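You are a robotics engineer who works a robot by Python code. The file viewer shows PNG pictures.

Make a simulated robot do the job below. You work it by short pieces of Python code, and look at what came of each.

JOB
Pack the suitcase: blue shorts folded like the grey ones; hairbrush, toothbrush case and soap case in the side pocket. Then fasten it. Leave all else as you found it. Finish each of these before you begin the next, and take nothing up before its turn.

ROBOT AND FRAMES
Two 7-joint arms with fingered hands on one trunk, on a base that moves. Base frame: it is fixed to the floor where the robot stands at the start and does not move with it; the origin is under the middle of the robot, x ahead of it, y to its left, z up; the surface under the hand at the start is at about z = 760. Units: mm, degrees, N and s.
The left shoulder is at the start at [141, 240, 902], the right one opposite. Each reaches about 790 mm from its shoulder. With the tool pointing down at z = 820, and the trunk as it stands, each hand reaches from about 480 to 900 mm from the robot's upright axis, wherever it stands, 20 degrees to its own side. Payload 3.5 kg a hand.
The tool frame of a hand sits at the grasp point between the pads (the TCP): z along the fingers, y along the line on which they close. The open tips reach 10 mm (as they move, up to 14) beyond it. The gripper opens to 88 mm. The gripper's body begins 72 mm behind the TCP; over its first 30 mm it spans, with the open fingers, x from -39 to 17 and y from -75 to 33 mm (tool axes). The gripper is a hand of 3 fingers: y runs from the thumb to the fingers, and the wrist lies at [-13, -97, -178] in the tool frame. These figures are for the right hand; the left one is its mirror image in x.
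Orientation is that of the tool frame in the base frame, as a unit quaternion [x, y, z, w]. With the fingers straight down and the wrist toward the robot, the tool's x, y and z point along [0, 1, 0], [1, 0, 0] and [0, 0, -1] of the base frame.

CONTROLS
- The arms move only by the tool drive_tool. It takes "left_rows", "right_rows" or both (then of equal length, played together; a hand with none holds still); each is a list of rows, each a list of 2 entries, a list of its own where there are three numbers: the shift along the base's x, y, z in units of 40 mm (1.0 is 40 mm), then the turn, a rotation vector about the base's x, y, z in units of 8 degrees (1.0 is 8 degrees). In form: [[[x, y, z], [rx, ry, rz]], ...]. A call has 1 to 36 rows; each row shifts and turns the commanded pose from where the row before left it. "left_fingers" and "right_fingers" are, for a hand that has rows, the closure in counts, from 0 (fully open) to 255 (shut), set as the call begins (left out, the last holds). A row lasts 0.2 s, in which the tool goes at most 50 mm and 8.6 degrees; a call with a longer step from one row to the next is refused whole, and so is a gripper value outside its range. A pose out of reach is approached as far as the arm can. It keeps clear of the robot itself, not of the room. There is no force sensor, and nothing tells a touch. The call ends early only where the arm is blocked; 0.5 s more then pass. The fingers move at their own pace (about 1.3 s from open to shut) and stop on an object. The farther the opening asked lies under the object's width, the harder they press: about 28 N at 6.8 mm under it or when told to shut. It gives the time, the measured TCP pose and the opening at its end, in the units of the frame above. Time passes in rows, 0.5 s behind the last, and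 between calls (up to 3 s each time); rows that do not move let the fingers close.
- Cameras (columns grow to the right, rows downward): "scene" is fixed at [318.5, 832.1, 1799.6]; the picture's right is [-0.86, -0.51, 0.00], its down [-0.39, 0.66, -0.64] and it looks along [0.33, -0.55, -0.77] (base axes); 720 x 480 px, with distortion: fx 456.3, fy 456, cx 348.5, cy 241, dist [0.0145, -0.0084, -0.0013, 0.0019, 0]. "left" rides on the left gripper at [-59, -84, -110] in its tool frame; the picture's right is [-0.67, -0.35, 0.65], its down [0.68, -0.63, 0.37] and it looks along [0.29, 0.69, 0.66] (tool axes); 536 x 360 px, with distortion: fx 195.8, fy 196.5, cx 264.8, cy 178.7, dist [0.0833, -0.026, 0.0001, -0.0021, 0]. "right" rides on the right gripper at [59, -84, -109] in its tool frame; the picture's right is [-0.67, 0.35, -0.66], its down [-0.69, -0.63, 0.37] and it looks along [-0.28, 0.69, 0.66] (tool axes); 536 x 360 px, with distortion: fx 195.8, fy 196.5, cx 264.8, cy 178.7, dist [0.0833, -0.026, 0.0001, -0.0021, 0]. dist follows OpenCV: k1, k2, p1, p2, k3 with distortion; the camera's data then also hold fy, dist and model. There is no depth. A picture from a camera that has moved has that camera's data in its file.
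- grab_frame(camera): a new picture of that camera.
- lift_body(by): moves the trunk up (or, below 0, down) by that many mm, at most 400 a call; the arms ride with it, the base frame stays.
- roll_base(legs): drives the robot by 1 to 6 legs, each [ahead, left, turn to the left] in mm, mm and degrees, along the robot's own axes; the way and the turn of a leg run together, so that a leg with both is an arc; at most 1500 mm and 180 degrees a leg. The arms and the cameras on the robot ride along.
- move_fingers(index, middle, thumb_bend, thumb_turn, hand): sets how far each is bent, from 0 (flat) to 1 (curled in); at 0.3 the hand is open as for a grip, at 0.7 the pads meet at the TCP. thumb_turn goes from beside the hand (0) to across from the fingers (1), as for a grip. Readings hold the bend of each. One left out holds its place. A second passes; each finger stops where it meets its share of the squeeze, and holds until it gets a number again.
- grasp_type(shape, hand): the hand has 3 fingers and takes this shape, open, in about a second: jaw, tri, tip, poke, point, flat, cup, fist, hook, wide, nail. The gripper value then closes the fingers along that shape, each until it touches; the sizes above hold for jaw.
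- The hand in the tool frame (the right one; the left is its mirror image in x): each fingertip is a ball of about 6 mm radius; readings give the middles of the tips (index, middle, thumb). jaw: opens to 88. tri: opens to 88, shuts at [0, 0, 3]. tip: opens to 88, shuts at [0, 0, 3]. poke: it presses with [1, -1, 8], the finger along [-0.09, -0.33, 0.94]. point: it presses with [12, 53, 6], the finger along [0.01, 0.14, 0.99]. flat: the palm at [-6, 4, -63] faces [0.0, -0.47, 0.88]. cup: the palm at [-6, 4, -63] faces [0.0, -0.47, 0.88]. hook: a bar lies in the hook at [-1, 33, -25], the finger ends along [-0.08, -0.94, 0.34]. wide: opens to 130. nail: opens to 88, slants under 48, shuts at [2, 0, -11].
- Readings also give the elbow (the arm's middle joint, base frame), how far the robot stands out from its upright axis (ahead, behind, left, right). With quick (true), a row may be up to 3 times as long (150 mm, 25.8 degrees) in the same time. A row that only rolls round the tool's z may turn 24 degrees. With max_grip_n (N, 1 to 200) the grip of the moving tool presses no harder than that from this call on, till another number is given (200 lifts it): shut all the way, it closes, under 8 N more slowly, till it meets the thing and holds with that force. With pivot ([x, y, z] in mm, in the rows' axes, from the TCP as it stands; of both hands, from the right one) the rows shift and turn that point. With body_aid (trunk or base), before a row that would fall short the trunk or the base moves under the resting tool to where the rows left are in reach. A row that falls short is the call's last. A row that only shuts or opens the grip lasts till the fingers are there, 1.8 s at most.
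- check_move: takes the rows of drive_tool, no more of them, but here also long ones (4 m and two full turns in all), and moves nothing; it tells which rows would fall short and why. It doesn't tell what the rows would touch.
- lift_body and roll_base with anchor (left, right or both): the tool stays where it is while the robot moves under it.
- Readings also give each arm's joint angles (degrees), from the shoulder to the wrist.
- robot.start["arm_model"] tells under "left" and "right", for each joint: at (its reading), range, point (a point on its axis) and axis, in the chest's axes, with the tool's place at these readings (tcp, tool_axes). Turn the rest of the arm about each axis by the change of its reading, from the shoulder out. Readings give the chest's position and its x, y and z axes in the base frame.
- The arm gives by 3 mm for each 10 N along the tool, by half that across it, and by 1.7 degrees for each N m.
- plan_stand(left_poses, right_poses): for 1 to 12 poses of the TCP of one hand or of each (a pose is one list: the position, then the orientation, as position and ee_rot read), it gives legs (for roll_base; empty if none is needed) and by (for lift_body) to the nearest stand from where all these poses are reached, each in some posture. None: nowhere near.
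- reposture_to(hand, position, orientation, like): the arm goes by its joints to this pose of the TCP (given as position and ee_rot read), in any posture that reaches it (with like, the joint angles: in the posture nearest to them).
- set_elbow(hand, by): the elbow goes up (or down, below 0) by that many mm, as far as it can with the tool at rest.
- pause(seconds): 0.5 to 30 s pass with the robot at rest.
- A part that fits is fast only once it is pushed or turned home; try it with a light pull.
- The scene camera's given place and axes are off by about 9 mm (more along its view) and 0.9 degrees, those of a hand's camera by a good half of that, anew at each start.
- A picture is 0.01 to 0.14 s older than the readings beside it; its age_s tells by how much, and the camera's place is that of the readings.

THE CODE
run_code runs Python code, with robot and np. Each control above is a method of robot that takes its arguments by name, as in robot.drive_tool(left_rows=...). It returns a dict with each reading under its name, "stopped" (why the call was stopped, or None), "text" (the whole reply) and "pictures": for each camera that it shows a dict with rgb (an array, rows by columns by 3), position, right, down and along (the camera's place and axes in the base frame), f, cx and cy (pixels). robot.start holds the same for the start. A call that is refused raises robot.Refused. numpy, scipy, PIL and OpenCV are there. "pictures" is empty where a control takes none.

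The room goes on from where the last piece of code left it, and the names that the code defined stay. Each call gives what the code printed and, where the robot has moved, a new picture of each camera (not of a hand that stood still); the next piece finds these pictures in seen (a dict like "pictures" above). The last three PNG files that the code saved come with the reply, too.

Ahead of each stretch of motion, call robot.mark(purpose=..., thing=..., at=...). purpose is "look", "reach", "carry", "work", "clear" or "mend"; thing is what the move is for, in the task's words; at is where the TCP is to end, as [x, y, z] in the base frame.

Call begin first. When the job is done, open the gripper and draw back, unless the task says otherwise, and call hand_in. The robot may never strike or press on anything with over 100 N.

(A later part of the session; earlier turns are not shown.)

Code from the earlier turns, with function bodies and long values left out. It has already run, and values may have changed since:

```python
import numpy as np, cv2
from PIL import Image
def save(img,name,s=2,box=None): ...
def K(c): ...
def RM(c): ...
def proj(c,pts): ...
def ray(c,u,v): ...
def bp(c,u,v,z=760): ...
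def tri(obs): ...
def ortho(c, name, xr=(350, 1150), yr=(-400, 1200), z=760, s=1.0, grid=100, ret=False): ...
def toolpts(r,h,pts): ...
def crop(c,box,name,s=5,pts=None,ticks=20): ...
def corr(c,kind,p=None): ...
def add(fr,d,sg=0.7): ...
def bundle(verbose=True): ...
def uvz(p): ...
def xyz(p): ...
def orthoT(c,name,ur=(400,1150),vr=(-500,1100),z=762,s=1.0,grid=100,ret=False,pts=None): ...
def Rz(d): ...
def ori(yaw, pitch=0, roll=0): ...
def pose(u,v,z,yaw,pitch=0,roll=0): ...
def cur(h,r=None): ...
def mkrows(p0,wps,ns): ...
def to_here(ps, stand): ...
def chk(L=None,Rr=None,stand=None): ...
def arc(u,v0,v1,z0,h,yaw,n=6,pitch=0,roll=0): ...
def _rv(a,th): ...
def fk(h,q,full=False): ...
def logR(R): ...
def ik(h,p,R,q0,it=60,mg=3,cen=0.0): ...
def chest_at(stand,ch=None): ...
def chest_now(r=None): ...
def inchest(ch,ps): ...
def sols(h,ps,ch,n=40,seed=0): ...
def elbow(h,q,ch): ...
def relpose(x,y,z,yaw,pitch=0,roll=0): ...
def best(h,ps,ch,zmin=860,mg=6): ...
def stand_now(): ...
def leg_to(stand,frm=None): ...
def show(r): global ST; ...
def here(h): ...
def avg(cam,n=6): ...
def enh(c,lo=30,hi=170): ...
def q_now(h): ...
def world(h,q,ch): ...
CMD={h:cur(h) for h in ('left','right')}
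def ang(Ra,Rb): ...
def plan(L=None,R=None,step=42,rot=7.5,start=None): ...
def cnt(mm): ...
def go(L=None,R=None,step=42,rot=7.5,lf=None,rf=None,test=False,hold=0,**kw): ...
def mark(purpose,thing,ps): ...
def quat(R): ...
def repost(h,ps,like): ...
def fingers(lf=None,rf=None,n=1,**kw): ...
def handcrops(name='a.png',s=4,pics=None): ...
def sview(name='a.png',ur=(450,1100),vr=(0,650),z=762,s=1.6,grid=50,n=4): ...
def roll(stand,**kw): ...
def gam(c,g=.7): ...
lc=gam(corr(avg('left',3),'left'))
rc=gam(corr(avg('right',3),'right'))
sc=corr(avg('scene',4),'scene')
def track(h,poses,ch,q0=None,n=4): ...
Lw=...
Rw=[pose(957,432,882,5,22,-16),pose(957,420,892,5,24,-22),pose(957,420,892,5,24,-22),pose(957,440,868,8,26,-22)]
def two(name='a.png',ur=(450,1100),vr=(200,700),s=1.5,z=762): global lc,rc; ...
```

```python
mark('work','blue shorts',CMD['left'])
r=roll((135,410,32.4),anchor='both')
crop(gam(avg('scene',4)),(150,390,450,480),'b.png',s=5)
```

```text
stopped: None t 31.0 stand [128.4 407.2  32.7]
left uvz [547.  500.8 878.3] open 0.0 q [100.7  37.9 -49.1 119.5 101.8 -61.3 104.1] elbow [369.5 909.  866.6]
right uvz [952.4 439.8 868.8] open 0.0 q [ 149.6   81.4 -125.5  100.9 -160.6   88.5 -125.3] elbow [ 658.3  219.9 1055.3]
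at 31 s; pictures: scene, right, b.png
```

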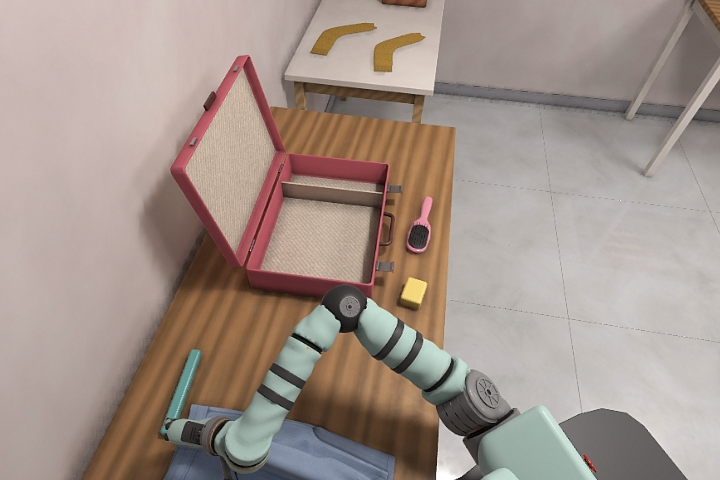

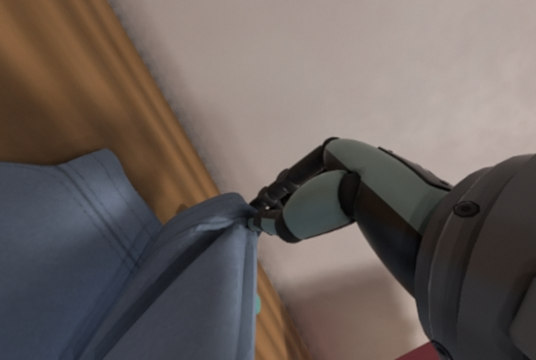

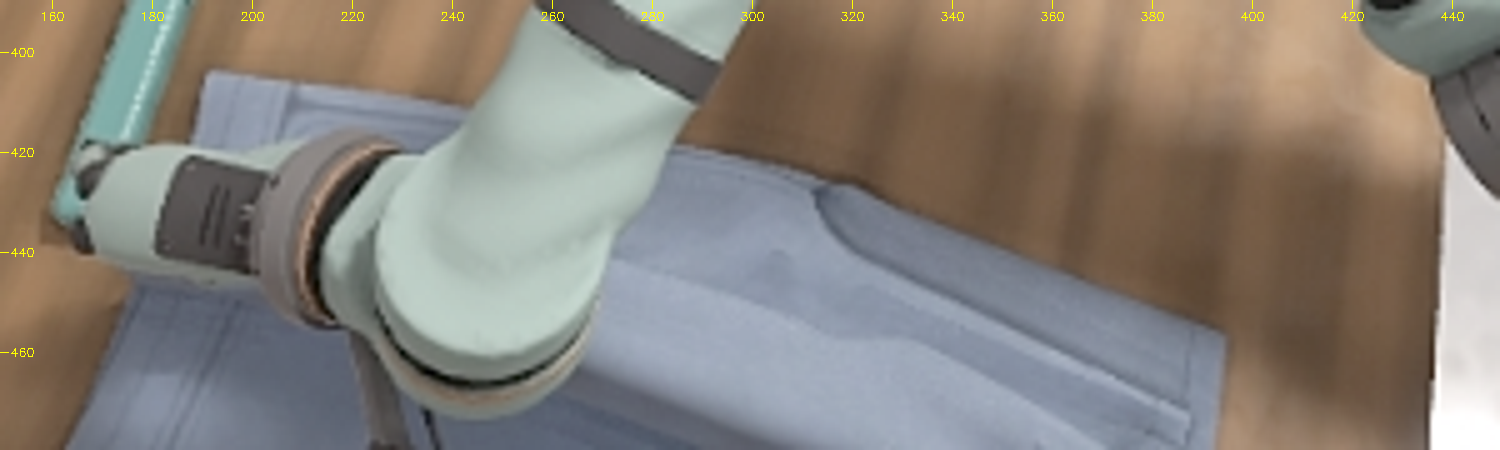

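```python
def camball(h,ps):
    c=np.array([59,-84,-109.])-12*np.array([-.28,.69,.66])
    if h=='left': c=c*[-1,1,1]
    return ps[0]+ps[1]@c
Lw=[pose(549,545,842,-10,-8,-72),pose(549,592,802,-10,-2,-76)]
Rw=[pose(957,470,842,4,18,-48),pose(958,502,802,0,10,-54)]
print([uvz(camball('right',p)) for p in Rw])
ch=chest_now(); track('left',Lw,ch); track('right',Rw,ch)
go(L=Lw,R=Rw,test=True)
```

```text
[array([850.6, 591.5, 843.8]), array([863.9, 633.2, 804. ])]
   left [549. 545. 842.] q [ 82.3  41.7 -43.6 120.7 102.6 -51.8  85.8] err 0 0 elbow [310.2 925.7 787.7] wrist [490.3 731.  898. ]
   left [549. 592. 802.] q [ 67.3  42.  -36.1 117.5 112.1 -51.2  62.1] err 0 0 elbow [256.9 922.2 733. ] wrist [485.1 781.5 836.1]
   right [957. 470. 842.] q [ 144.4   51.6 -137.4   75.5 -146.9  102.2 -141.4] err 0 0 elbow [ 668.   369.5 1053.9] wrist [816.9 584.2 934.2]
   right [958. 502. 802.] q [ 134.2   38.3 -137.3   53.  -136.6  104.7 -155.8] err 0 0 elbow [665.9 435.3 998.6] wrist [842.7 638.4 898.2]
rows [6, 6] every row is in reach
at 31 s; pictures: scene
```

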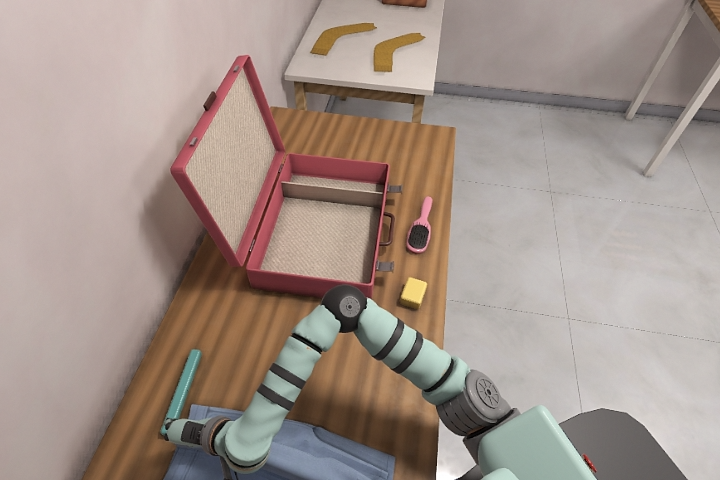

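```python
Lw=[pose(549,545,842,-10,-10,-65),pose(549,592,803,-10,-8,-65)]
track('left',Lw,ch)
mark('work','blue shorts',Lw[-1])
r=go(L=Lw,R=Rw,step=22,rot=7)
two()
crop(gam(avg('scene',4)),(150,390,450,480),'b.png',s=5)
```

```text
left [549. 545. 842.] q [ 88.2  42.8 -45.8 120.  104.3 -57.4  89.3] err 0 0 elbow [323.8 928.7 815.6] wrist [494.7 723.6 921.5]
   left [549. 592. 803.] q [ 78.1  46.5 -41.7 118.3 109.8 -57.6  74.1] err 0 0 elbow [281.3 941.  783.4] wrist [492.  771.1 879.6]
stopped: None t 33.1 stand [128.5 407.2  32.7]
left uvz [548.6 594.6 804.5] open 0.0 q [ 79.1  47.4 -42.5 119.4 109.2 -56.4  74.9] elbow [275.7 945.6 790.3]
right uvz [957.3 505.4 801.6] open 0.0 q [ 133.8   40.4 -133.    54.7 -141.9  108.  -157.5] elbow [ 666.1  424.7 1003. ]
left err uvz [-0.4  2.6  1.5] deg 0.3 tips [-5.4  3.5  4.4  8.9  3.   3.5  0.2 -8.8  2.8]
right err uvz [-0.7  3.4 -0.4] deg 0.2 tips [ 5.   2.1  2.4 -9.9 -0.8  3.4 -0.2 -9.2  3.3]
at 34 s; pictures: scene, right, left, a.png, b.png
```

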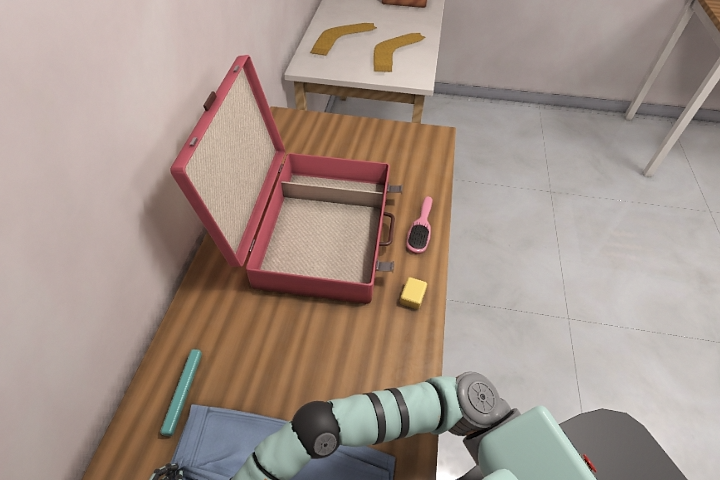

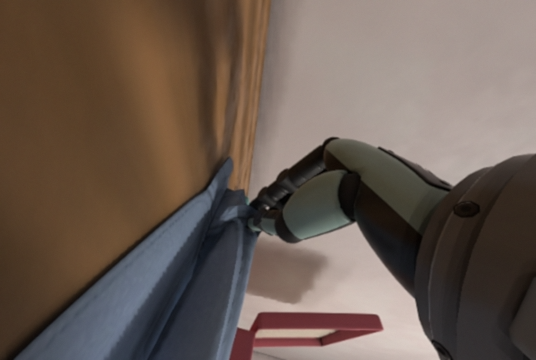

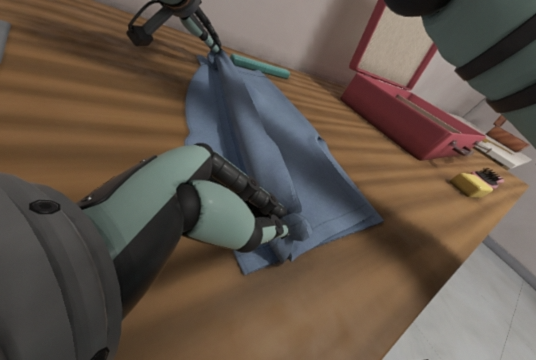

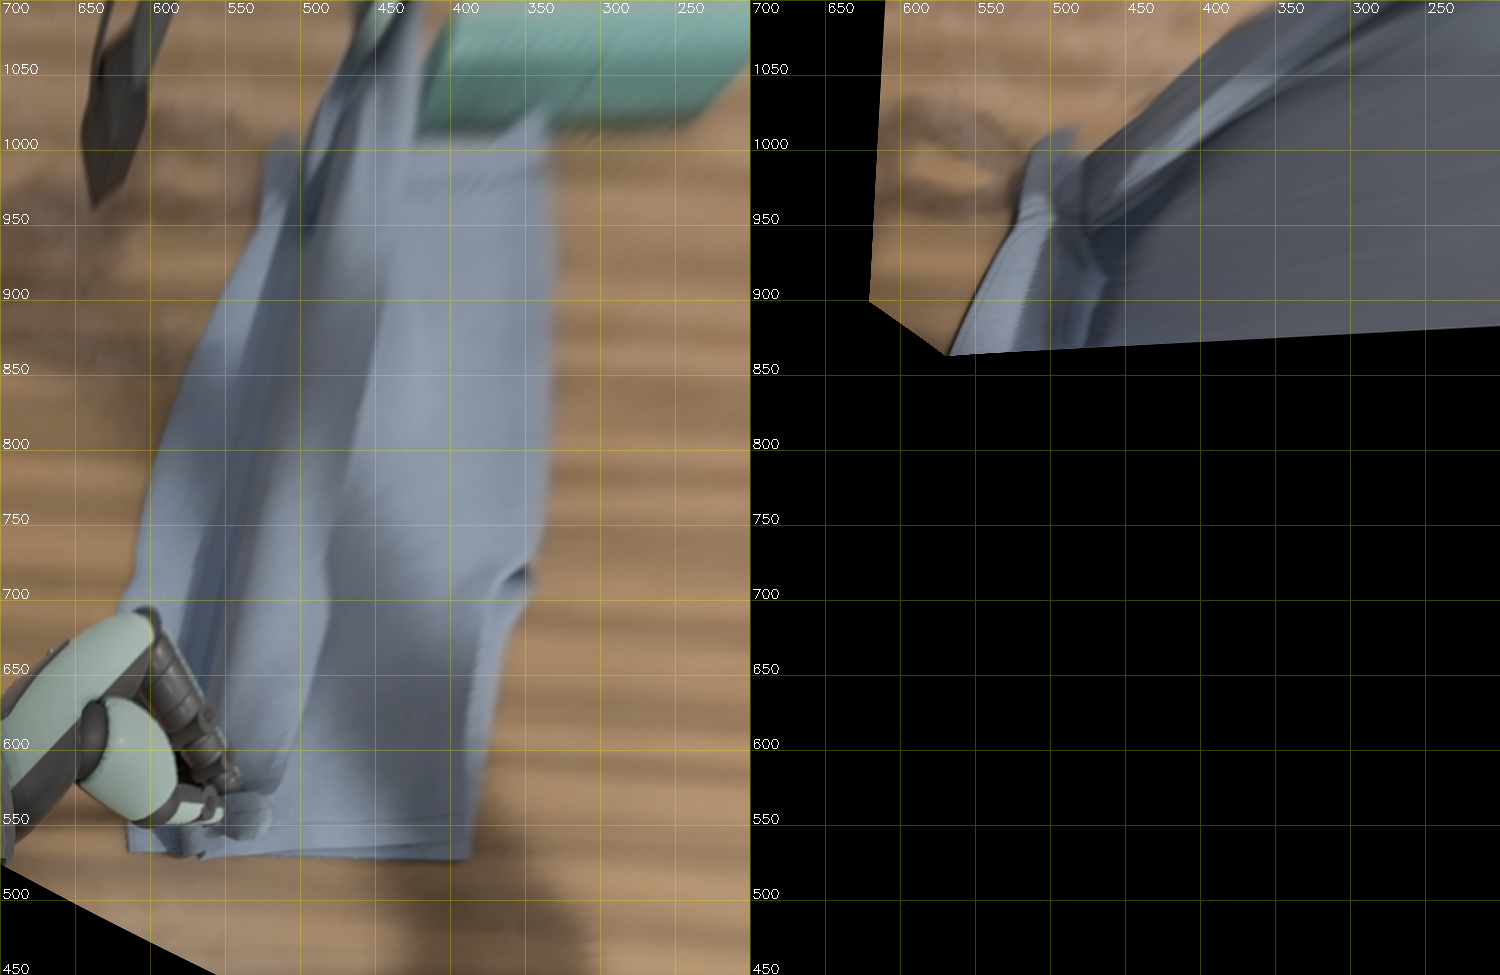

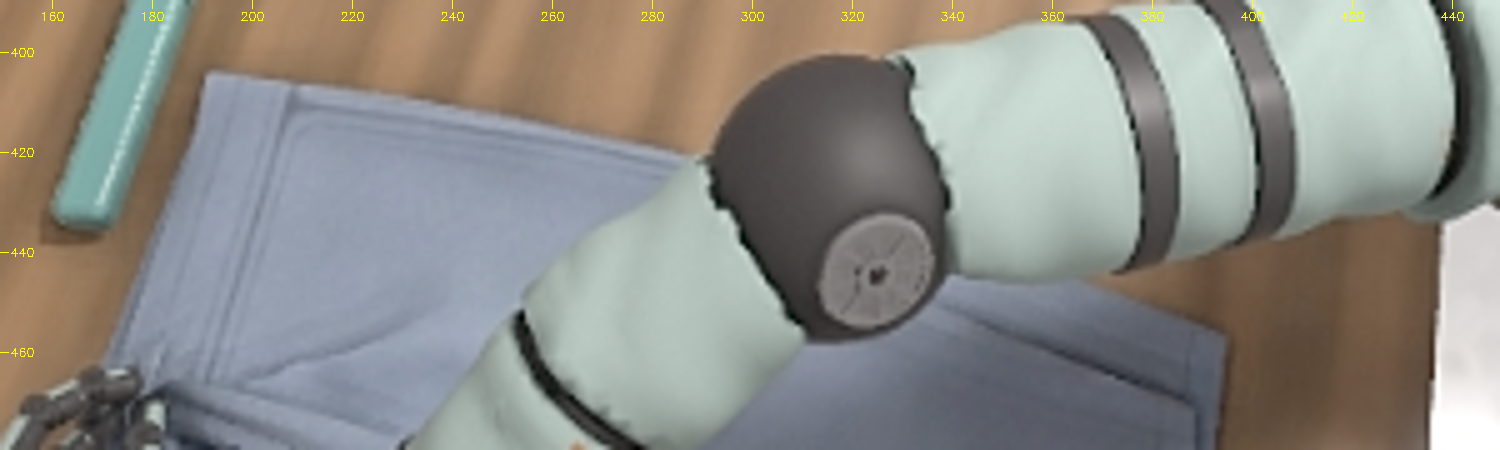

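```python
mark('clear','blue shorts',pose(545,640,890,-10,-8,-35))
r=go(L=[pose(549,598,802,-10,-8,-65),pose(549,612,802,-10,-8,-65),pose(548,640,830,-10,-8,-58),pose(545,640,890,-10,-8,-35)],
     R=[pose(958,508,801,0,10,-54),pose(958,520,801,0,10,-54),pose(950,540,832,0,12,-40),pose(900,520,900,0,10,-10)],step=[2,5,20,35],lf=cnt(45),rf=cnt(45))
two()
```

```text
stopped: None t 37.8 stand [128.5 407.2  32.7]
left uvz [544.2 639.  889.8] open 45.5 q [108.1  56.  -46.4 116.1 124.3 -81.3  81.8] elbow [303.4 957.2 934.5]
right uvz [900.5 520.1 899.4] open 45.5 q [ 150.5   71.5 -114.4   90.2 -137.3   97.2 -132.9] elbow [ 661.5  269.4 1077.1]
left err uvz [-0.8 -1.  -0.2] deg 0.2 tips [ -5.   29.1   3.1   8.5  29.2   3.2   0.8 -30.2   1.4]
right err uvz [ 0.5  0.1 -0.6] deg 0.2 tips [  5.2  29.4   3.1  -9.   29.    3.3  -0.2 -28.9   3.5]
at 38 s; pictures: scene, right, left, a.png
```

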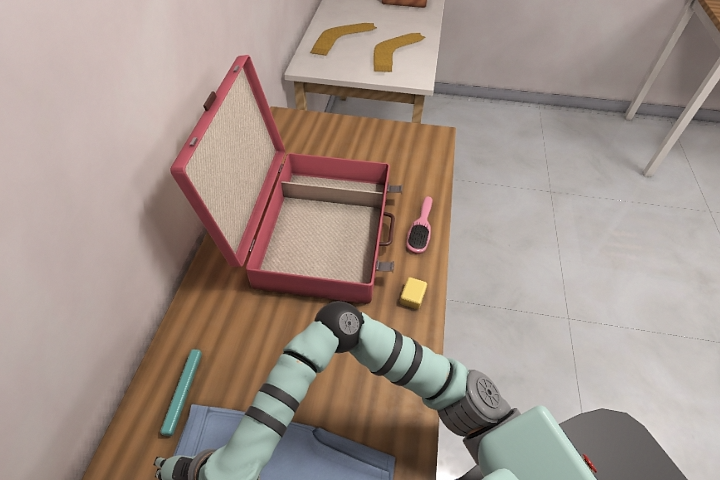

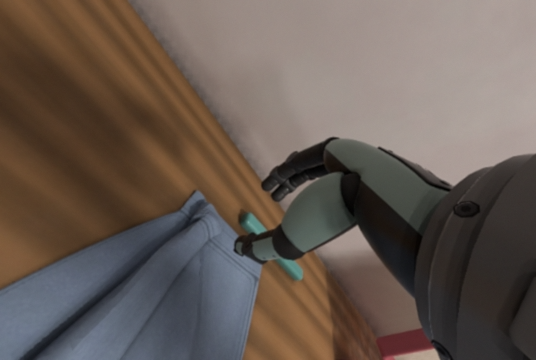

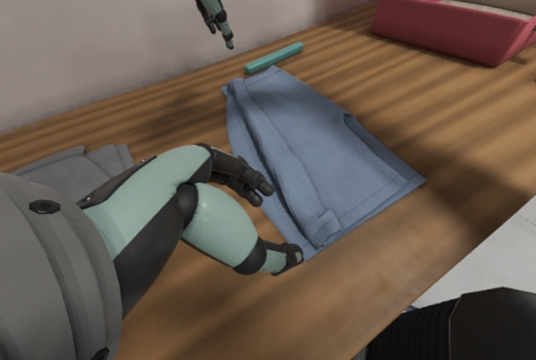

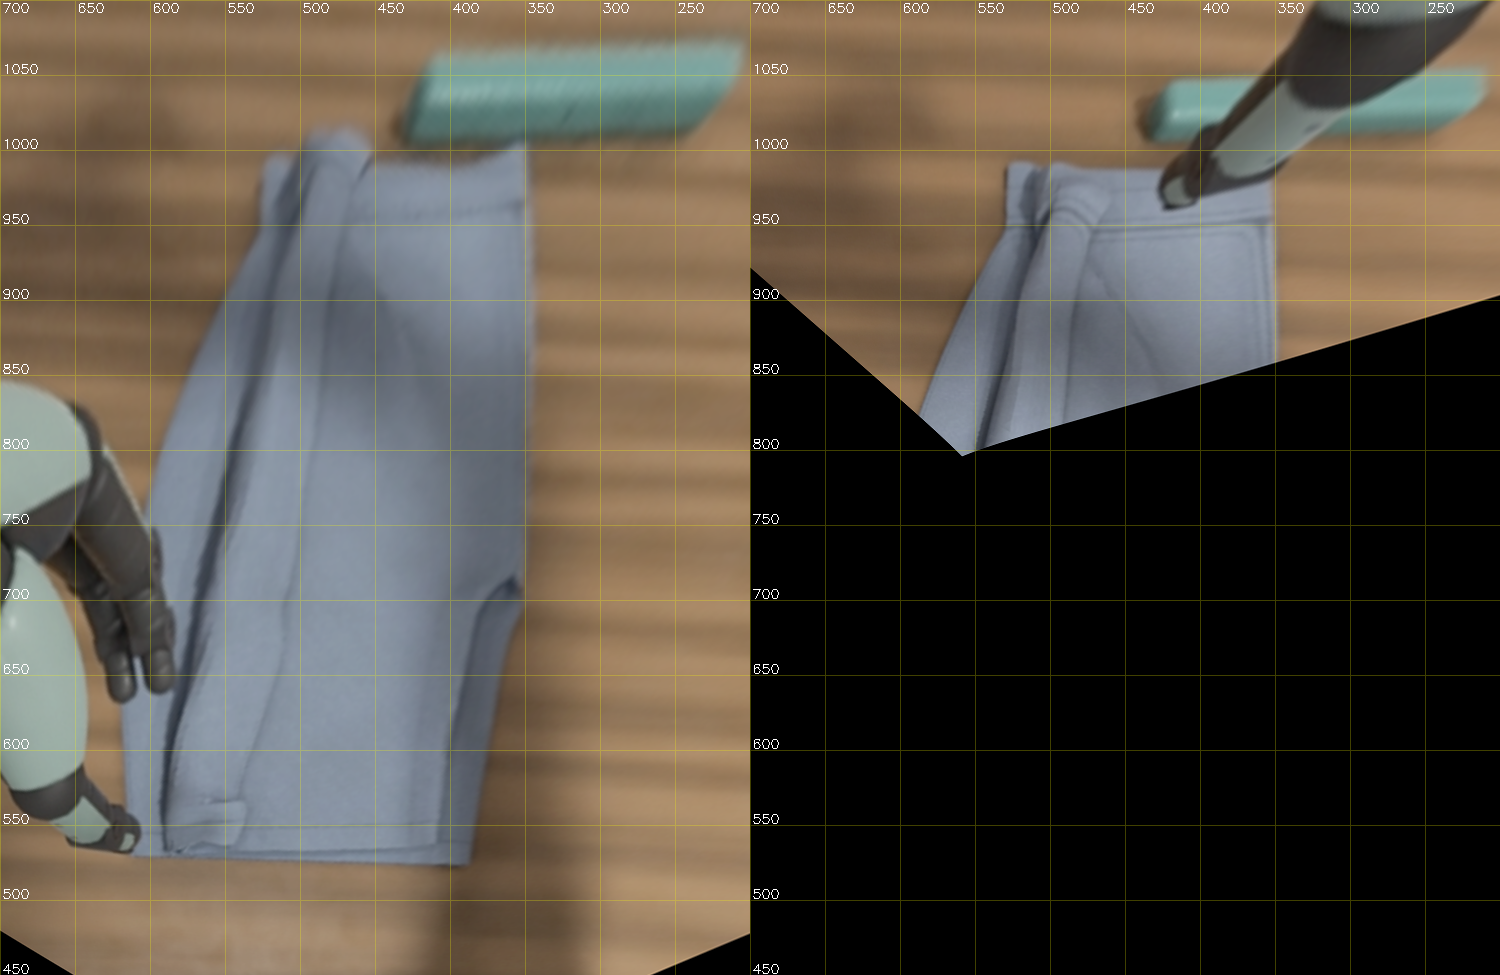

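```python
crop(lc,(200,50,440,280),'a.png',s=5.5)
crop(rc,(0,170,290,360),'b.png',s=5)
crop(gam(avg('scene',4)),(150,390,450,480),'c.png',s=5)
print(uvz(lc['position']),uvz(rc['position']))
```

```text
[ 485.1  667.4 1030.8] [795.  600.2 984.1]
at 38 s; pictures: a.png, b.png, c.png
```

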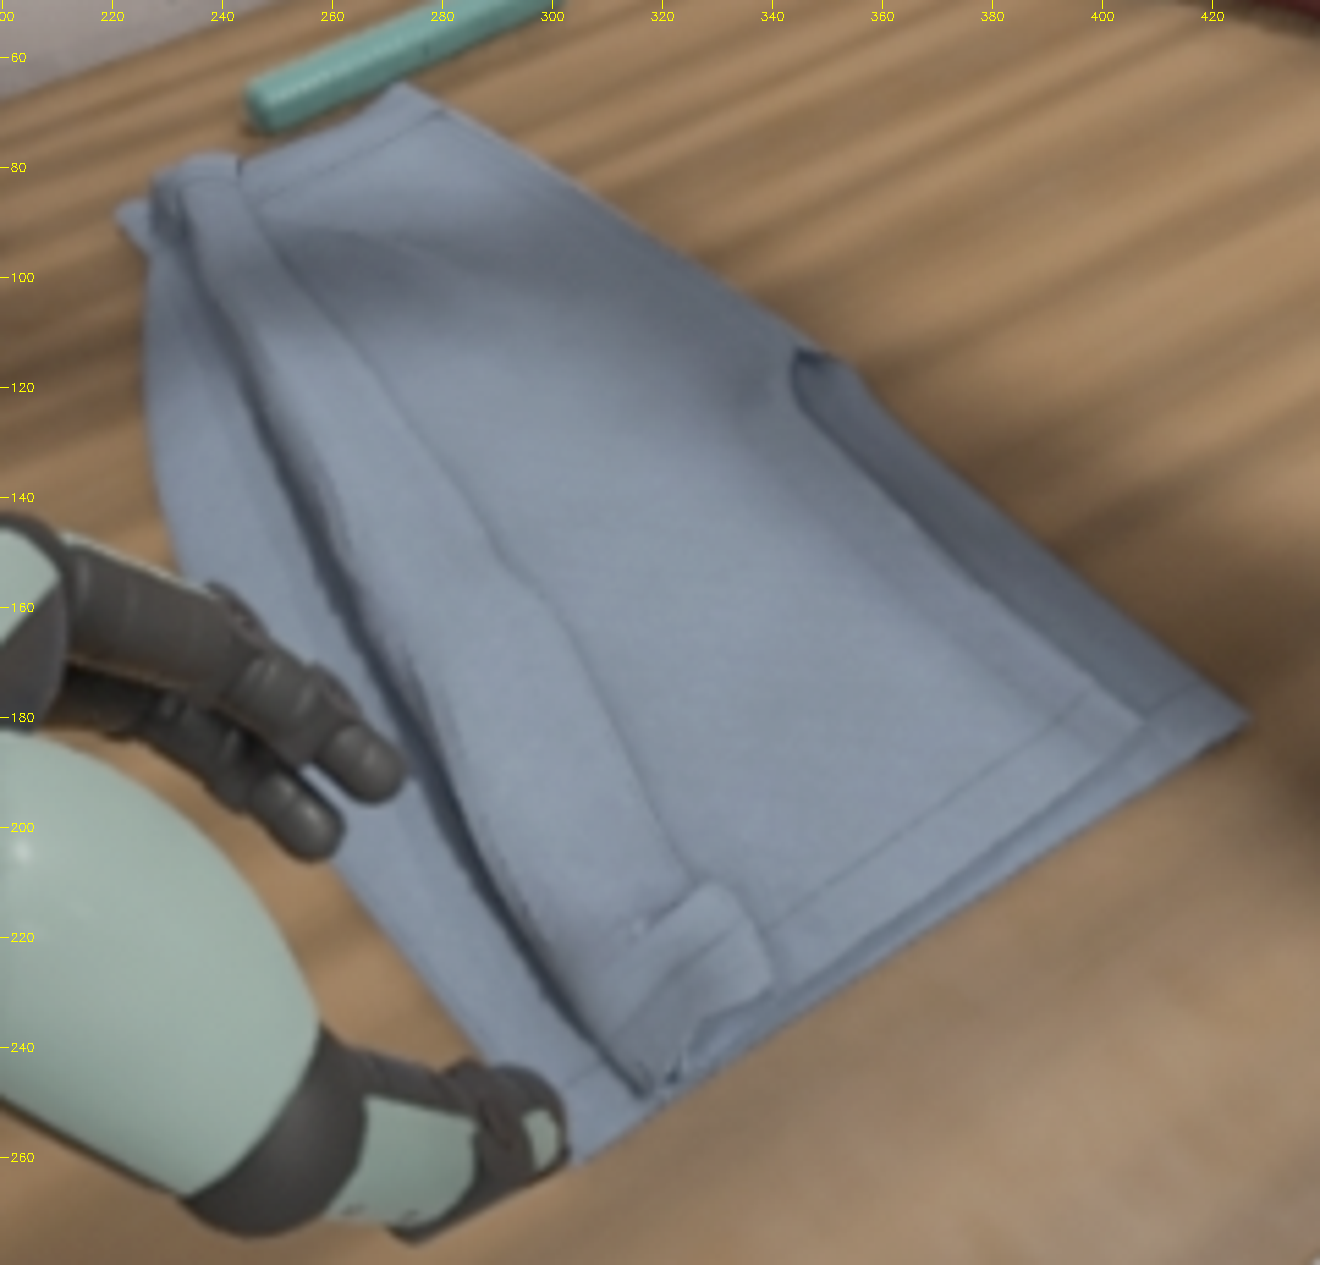

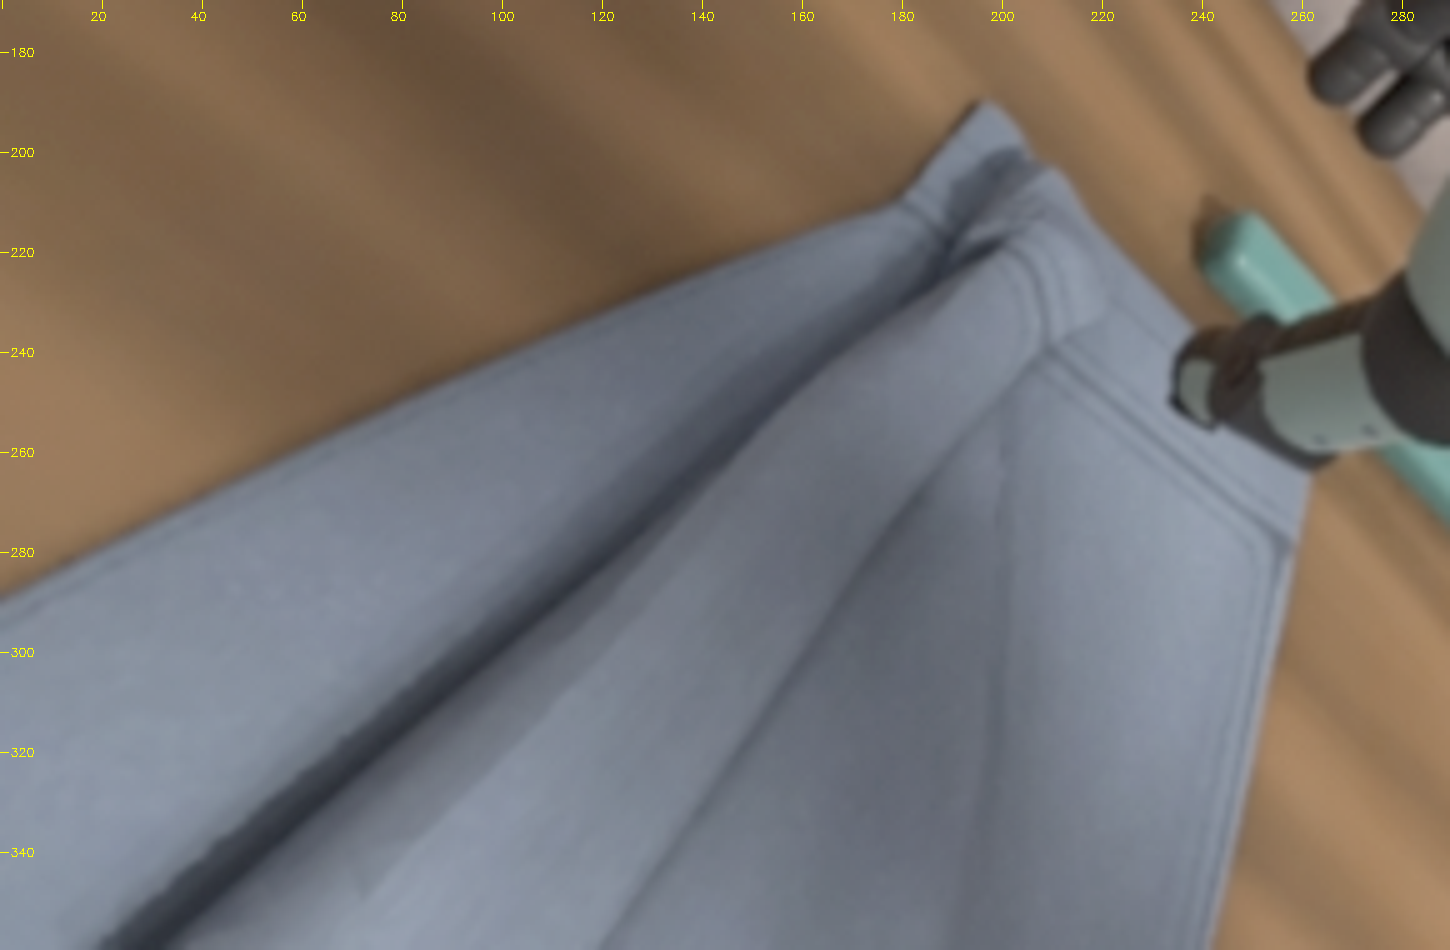

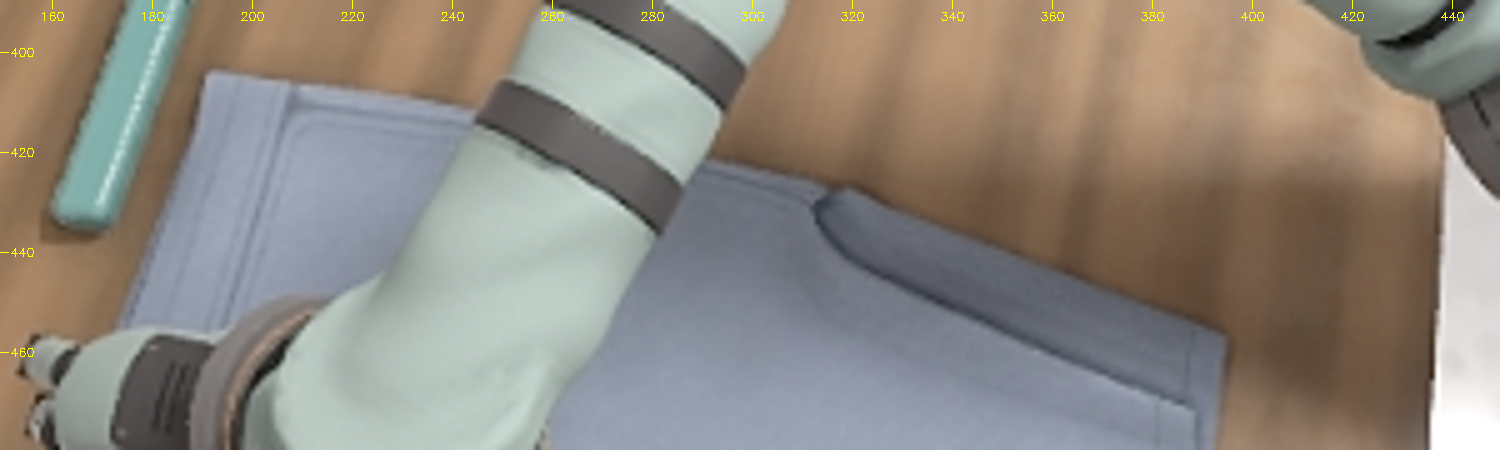

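```python
sc=corr(avg('scene',4),'scene')
for n,o in dict(upper=[(sc,388.5,471),(lc,407.5,181)],lower=[(sc,395,457),(lc,427,179.7)],crotch=[(sc,312.5,431),(lc,344.5,114)],waistfold=[(sc,191,404),(lc,272.5,65),(rc,262,262)][:2]).items():
    a,b=tri(o); print(n,uvz(a),b)
print([uvz(bp(lc,u,v,771)) for u,v in [(324,205),(303,163),(291,150),(270,122),(252,98)]])
Lw=[pose(620,560,860,-10,-4,-18),pose(685,482,805,-10),pose(685,482,776,-10)]
go(L=Lw+[pose(712,630,776,-10)],test=True)
mark('mend','blue shorts',Lw[-1])
r=go(L=Lw,step=[40,30,12],lf=0)
```

```text
upper [534.5 421.5 774.3] [0.6, 0.6]
lower [523.2 389.6 764.5] [0.2, 0.2]
crotch [705.9 370.5 770.8] [0.0, 0.0]
waistfold [989.3 360.1 768.2] [0.9, 0.9]
[array([572.4, 542.2, 771. ]), array([653.2, 516.1, 771. ]), array([690.6, 513.9, 771. ]), array([782.2, 500.6, 771. ]), array([883.7, 486.1, 771. ])]
rows [11] every row is in reach

stopped: None t 40.3 stand [128.5 407.2  32.7]
left uvz [685.7 482.4 776.2] open 81.7 q [124.3  11.9 -71.4  84.6  87.3 -87.5  86.4] elbow [441.2 761.9 941.9]
right uvz [900.6 519.6 899.5] open 45.5 q [ 150.6   71.5 -114.4   90.2 -137.3   97.3 -132.9] elbow [ 658.8  269.8 1078.4]
left err uvz [0.7 0.4 0.2] deg 0.1 tips [ -5.2  49.4   1.3   9.5  49.8   3.2  -0.1 -50.5   0.6]
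at 40 s; pictures: scene, left
```

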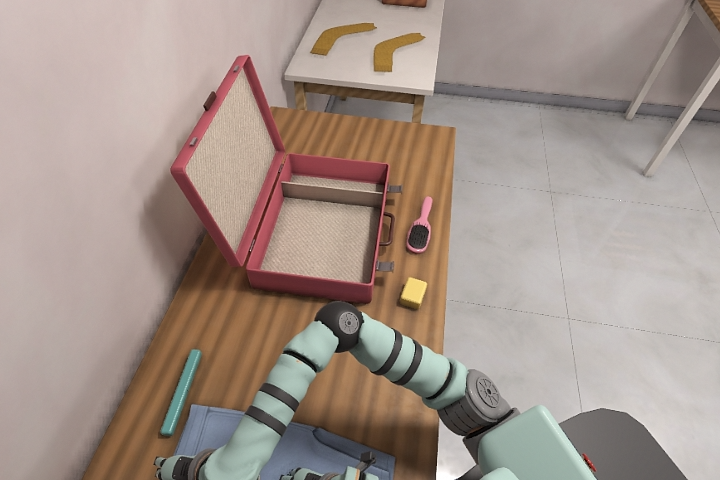

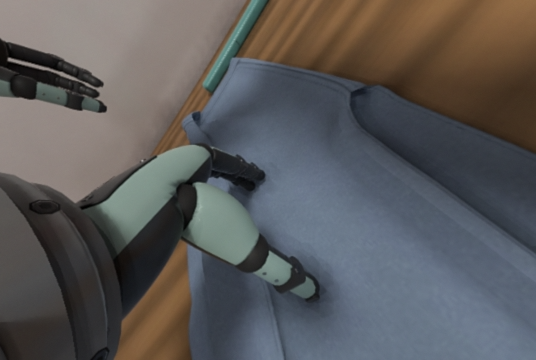

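```python
lc=gam(corr(avg('left',4),'left')); rc=gam(corr(avg('right',4),'right'))
crop(lc,(170,100,370,360),'a.png',s=4.5)
crop(rc,(0,170,290,360),'b.png',s=4)
```

```text
at 43 s; pictures: a.png, b.png
```

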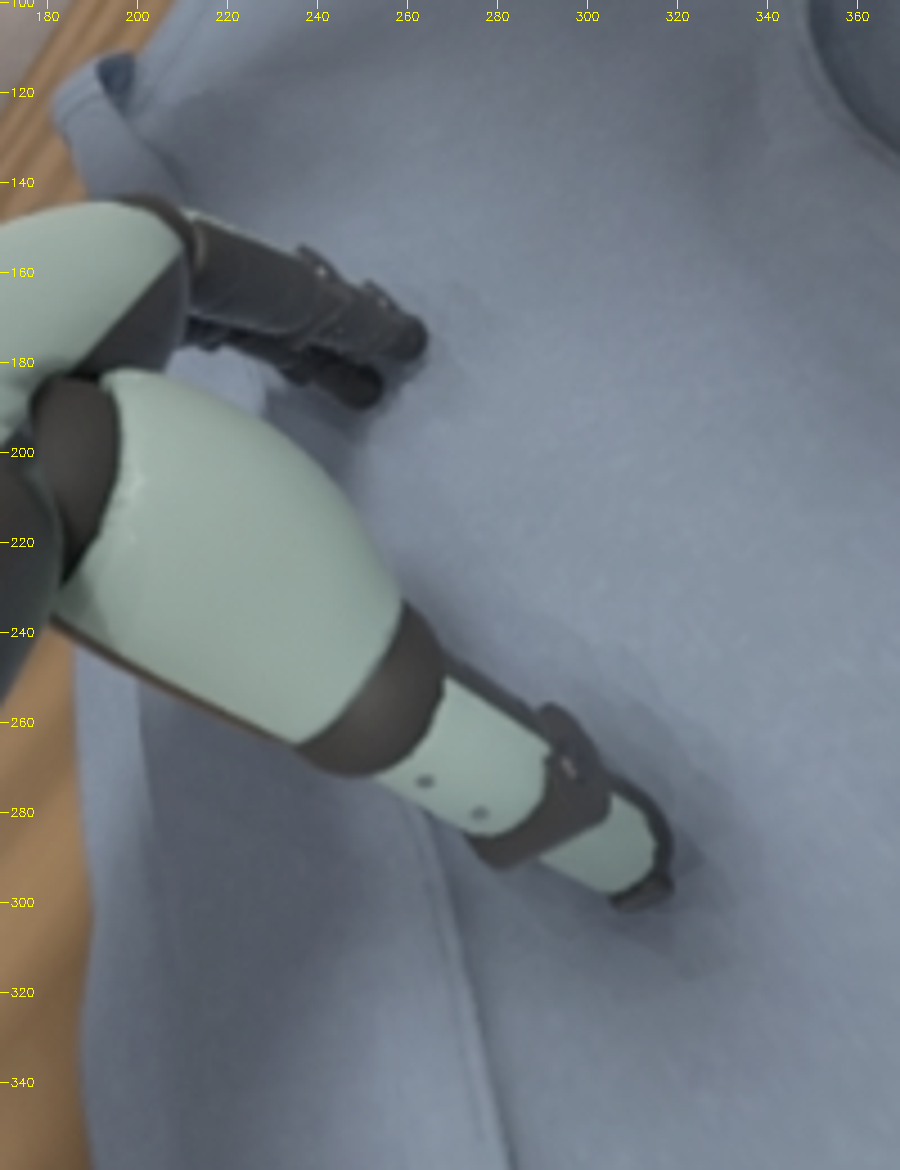

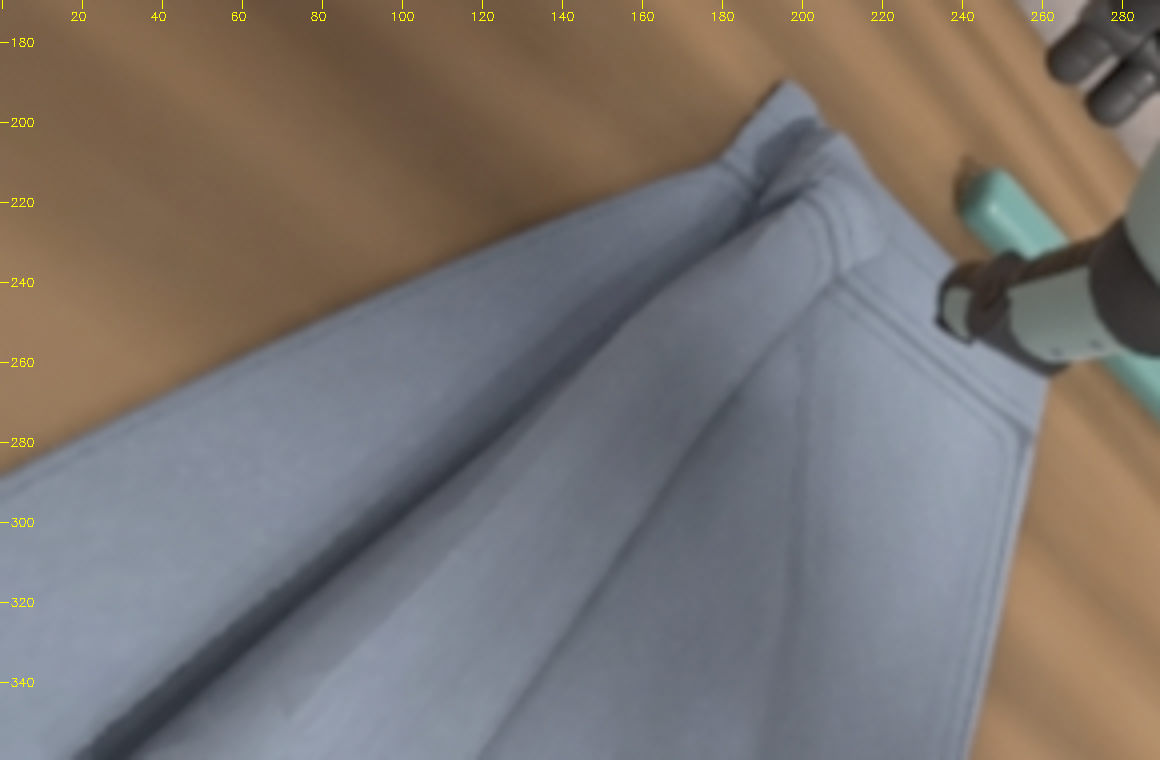

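```python
Lw=[pose(686,488,779,-10),pose(698,560,779,-10)]
mark('mend','blue shorts',pose(712,630,781,-10))
r=go(L=Lw,step=[6,12])
lc=gam(corr(avg('left',4),'left')); rc=gam(corr(avg('right',4),'right'))
crop(lc,(150,60,536,360),'a.png',s=3.5)
crop(rc,(0,170,290,360),'b.png',s=4)
```

```text
stopped: None t 44.9 stand [128.5 407.2  32.7]
left uvz [699.6 561.2 780.5] open 81.7 q [119.8  22.3 -69.2  88.3  88.  -85.3  77.4] elbow [431.  818.1 931.6]
right uvz [900.7 519.7 899.3] open 45.5 q [ 150.6   71.5 -114.4   90.2 -137.3   97.3 -132.9] elbow [ 658.8  269.8 1078.4]
left err uvz [1.6 1.2 1.5] deg 0.1 tips [ -5.2  49.4   1.3   9.5  49.8   3.2  -0.1 -50.5   0.6]
at 45 s; pictures: scene, left, a.png, b.png
```

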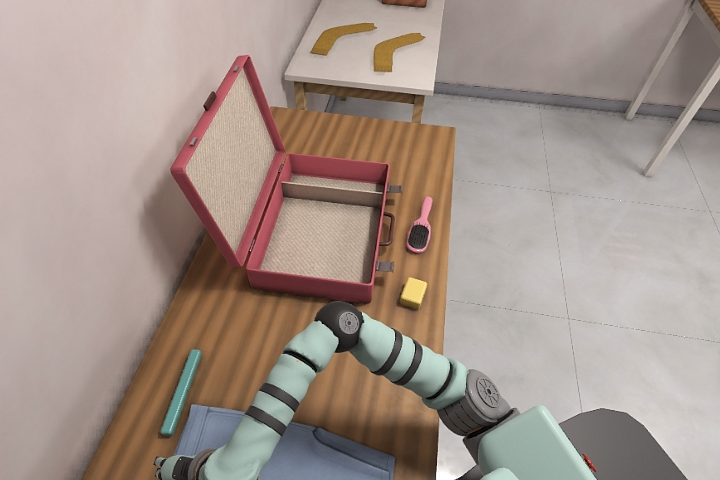

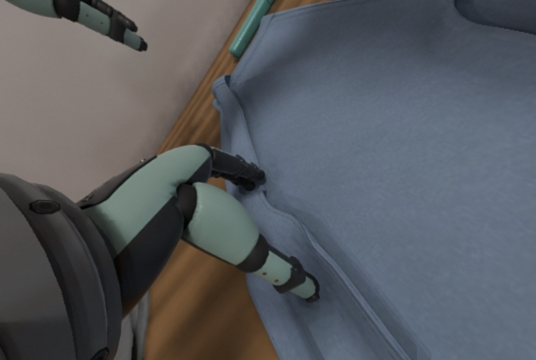

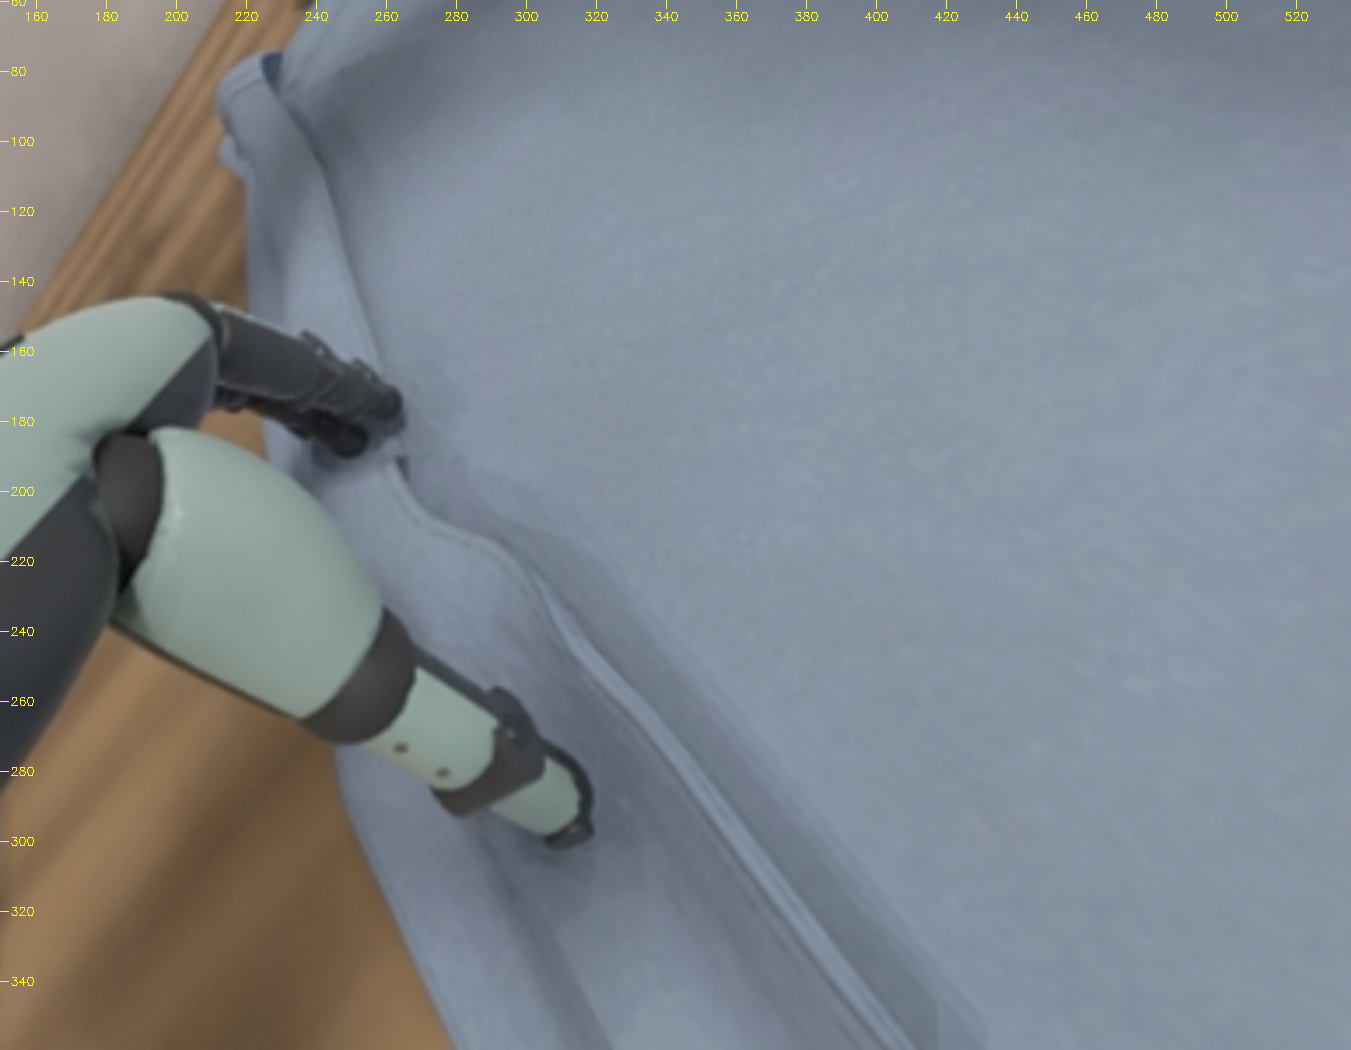

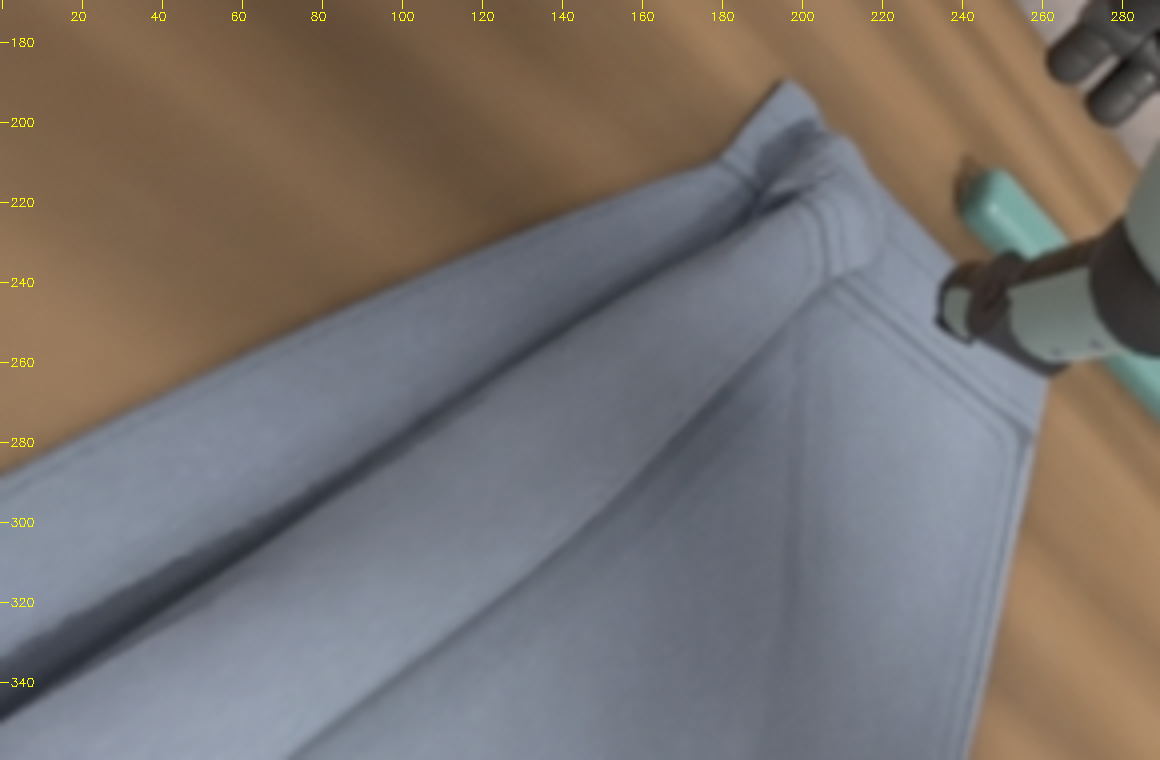

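```python
Lw=[pose(700,570,777,-10),pose(712,650,777,-10),pose(712,672,795,-10),pose(690,672,850,-10,0,-8)]
mark('mend','blue shorts',Lw[-1])
r=go(L=Lw,step=[10,12,16,30])
two('c.png',vr=(250,750))
crop(lc,(150,0,536,360),'a.png',s=3)
crop(rc,(0,170,290,360),'b.png',s=4)
```

```text
stopped: None t 49.1 stand [128.5 407.2  32.7]
left uvz [690.6 672.8 850.8] open 81.7 q [117.5  39.9 -59.7  90.1 103.5 -84.3  62.2] elbow [377.9 896.8 948.2]
right uvz [900.7 519.8 899.3] open 45.5 q [ 150.6   71.6 -114.4   90.2 -137.4   97.2 -132.9] elbow [ 659.   266.9 1077.5]
left err uvz [0.6 0.8 0.8] deg 0.2 tips [ -5.2  49.4   1.3   9.5  49.8   3.2  -0.1 -50.5   0.6]
at 49 s; pictures: scene, left, c.png, a.png, b.png
```

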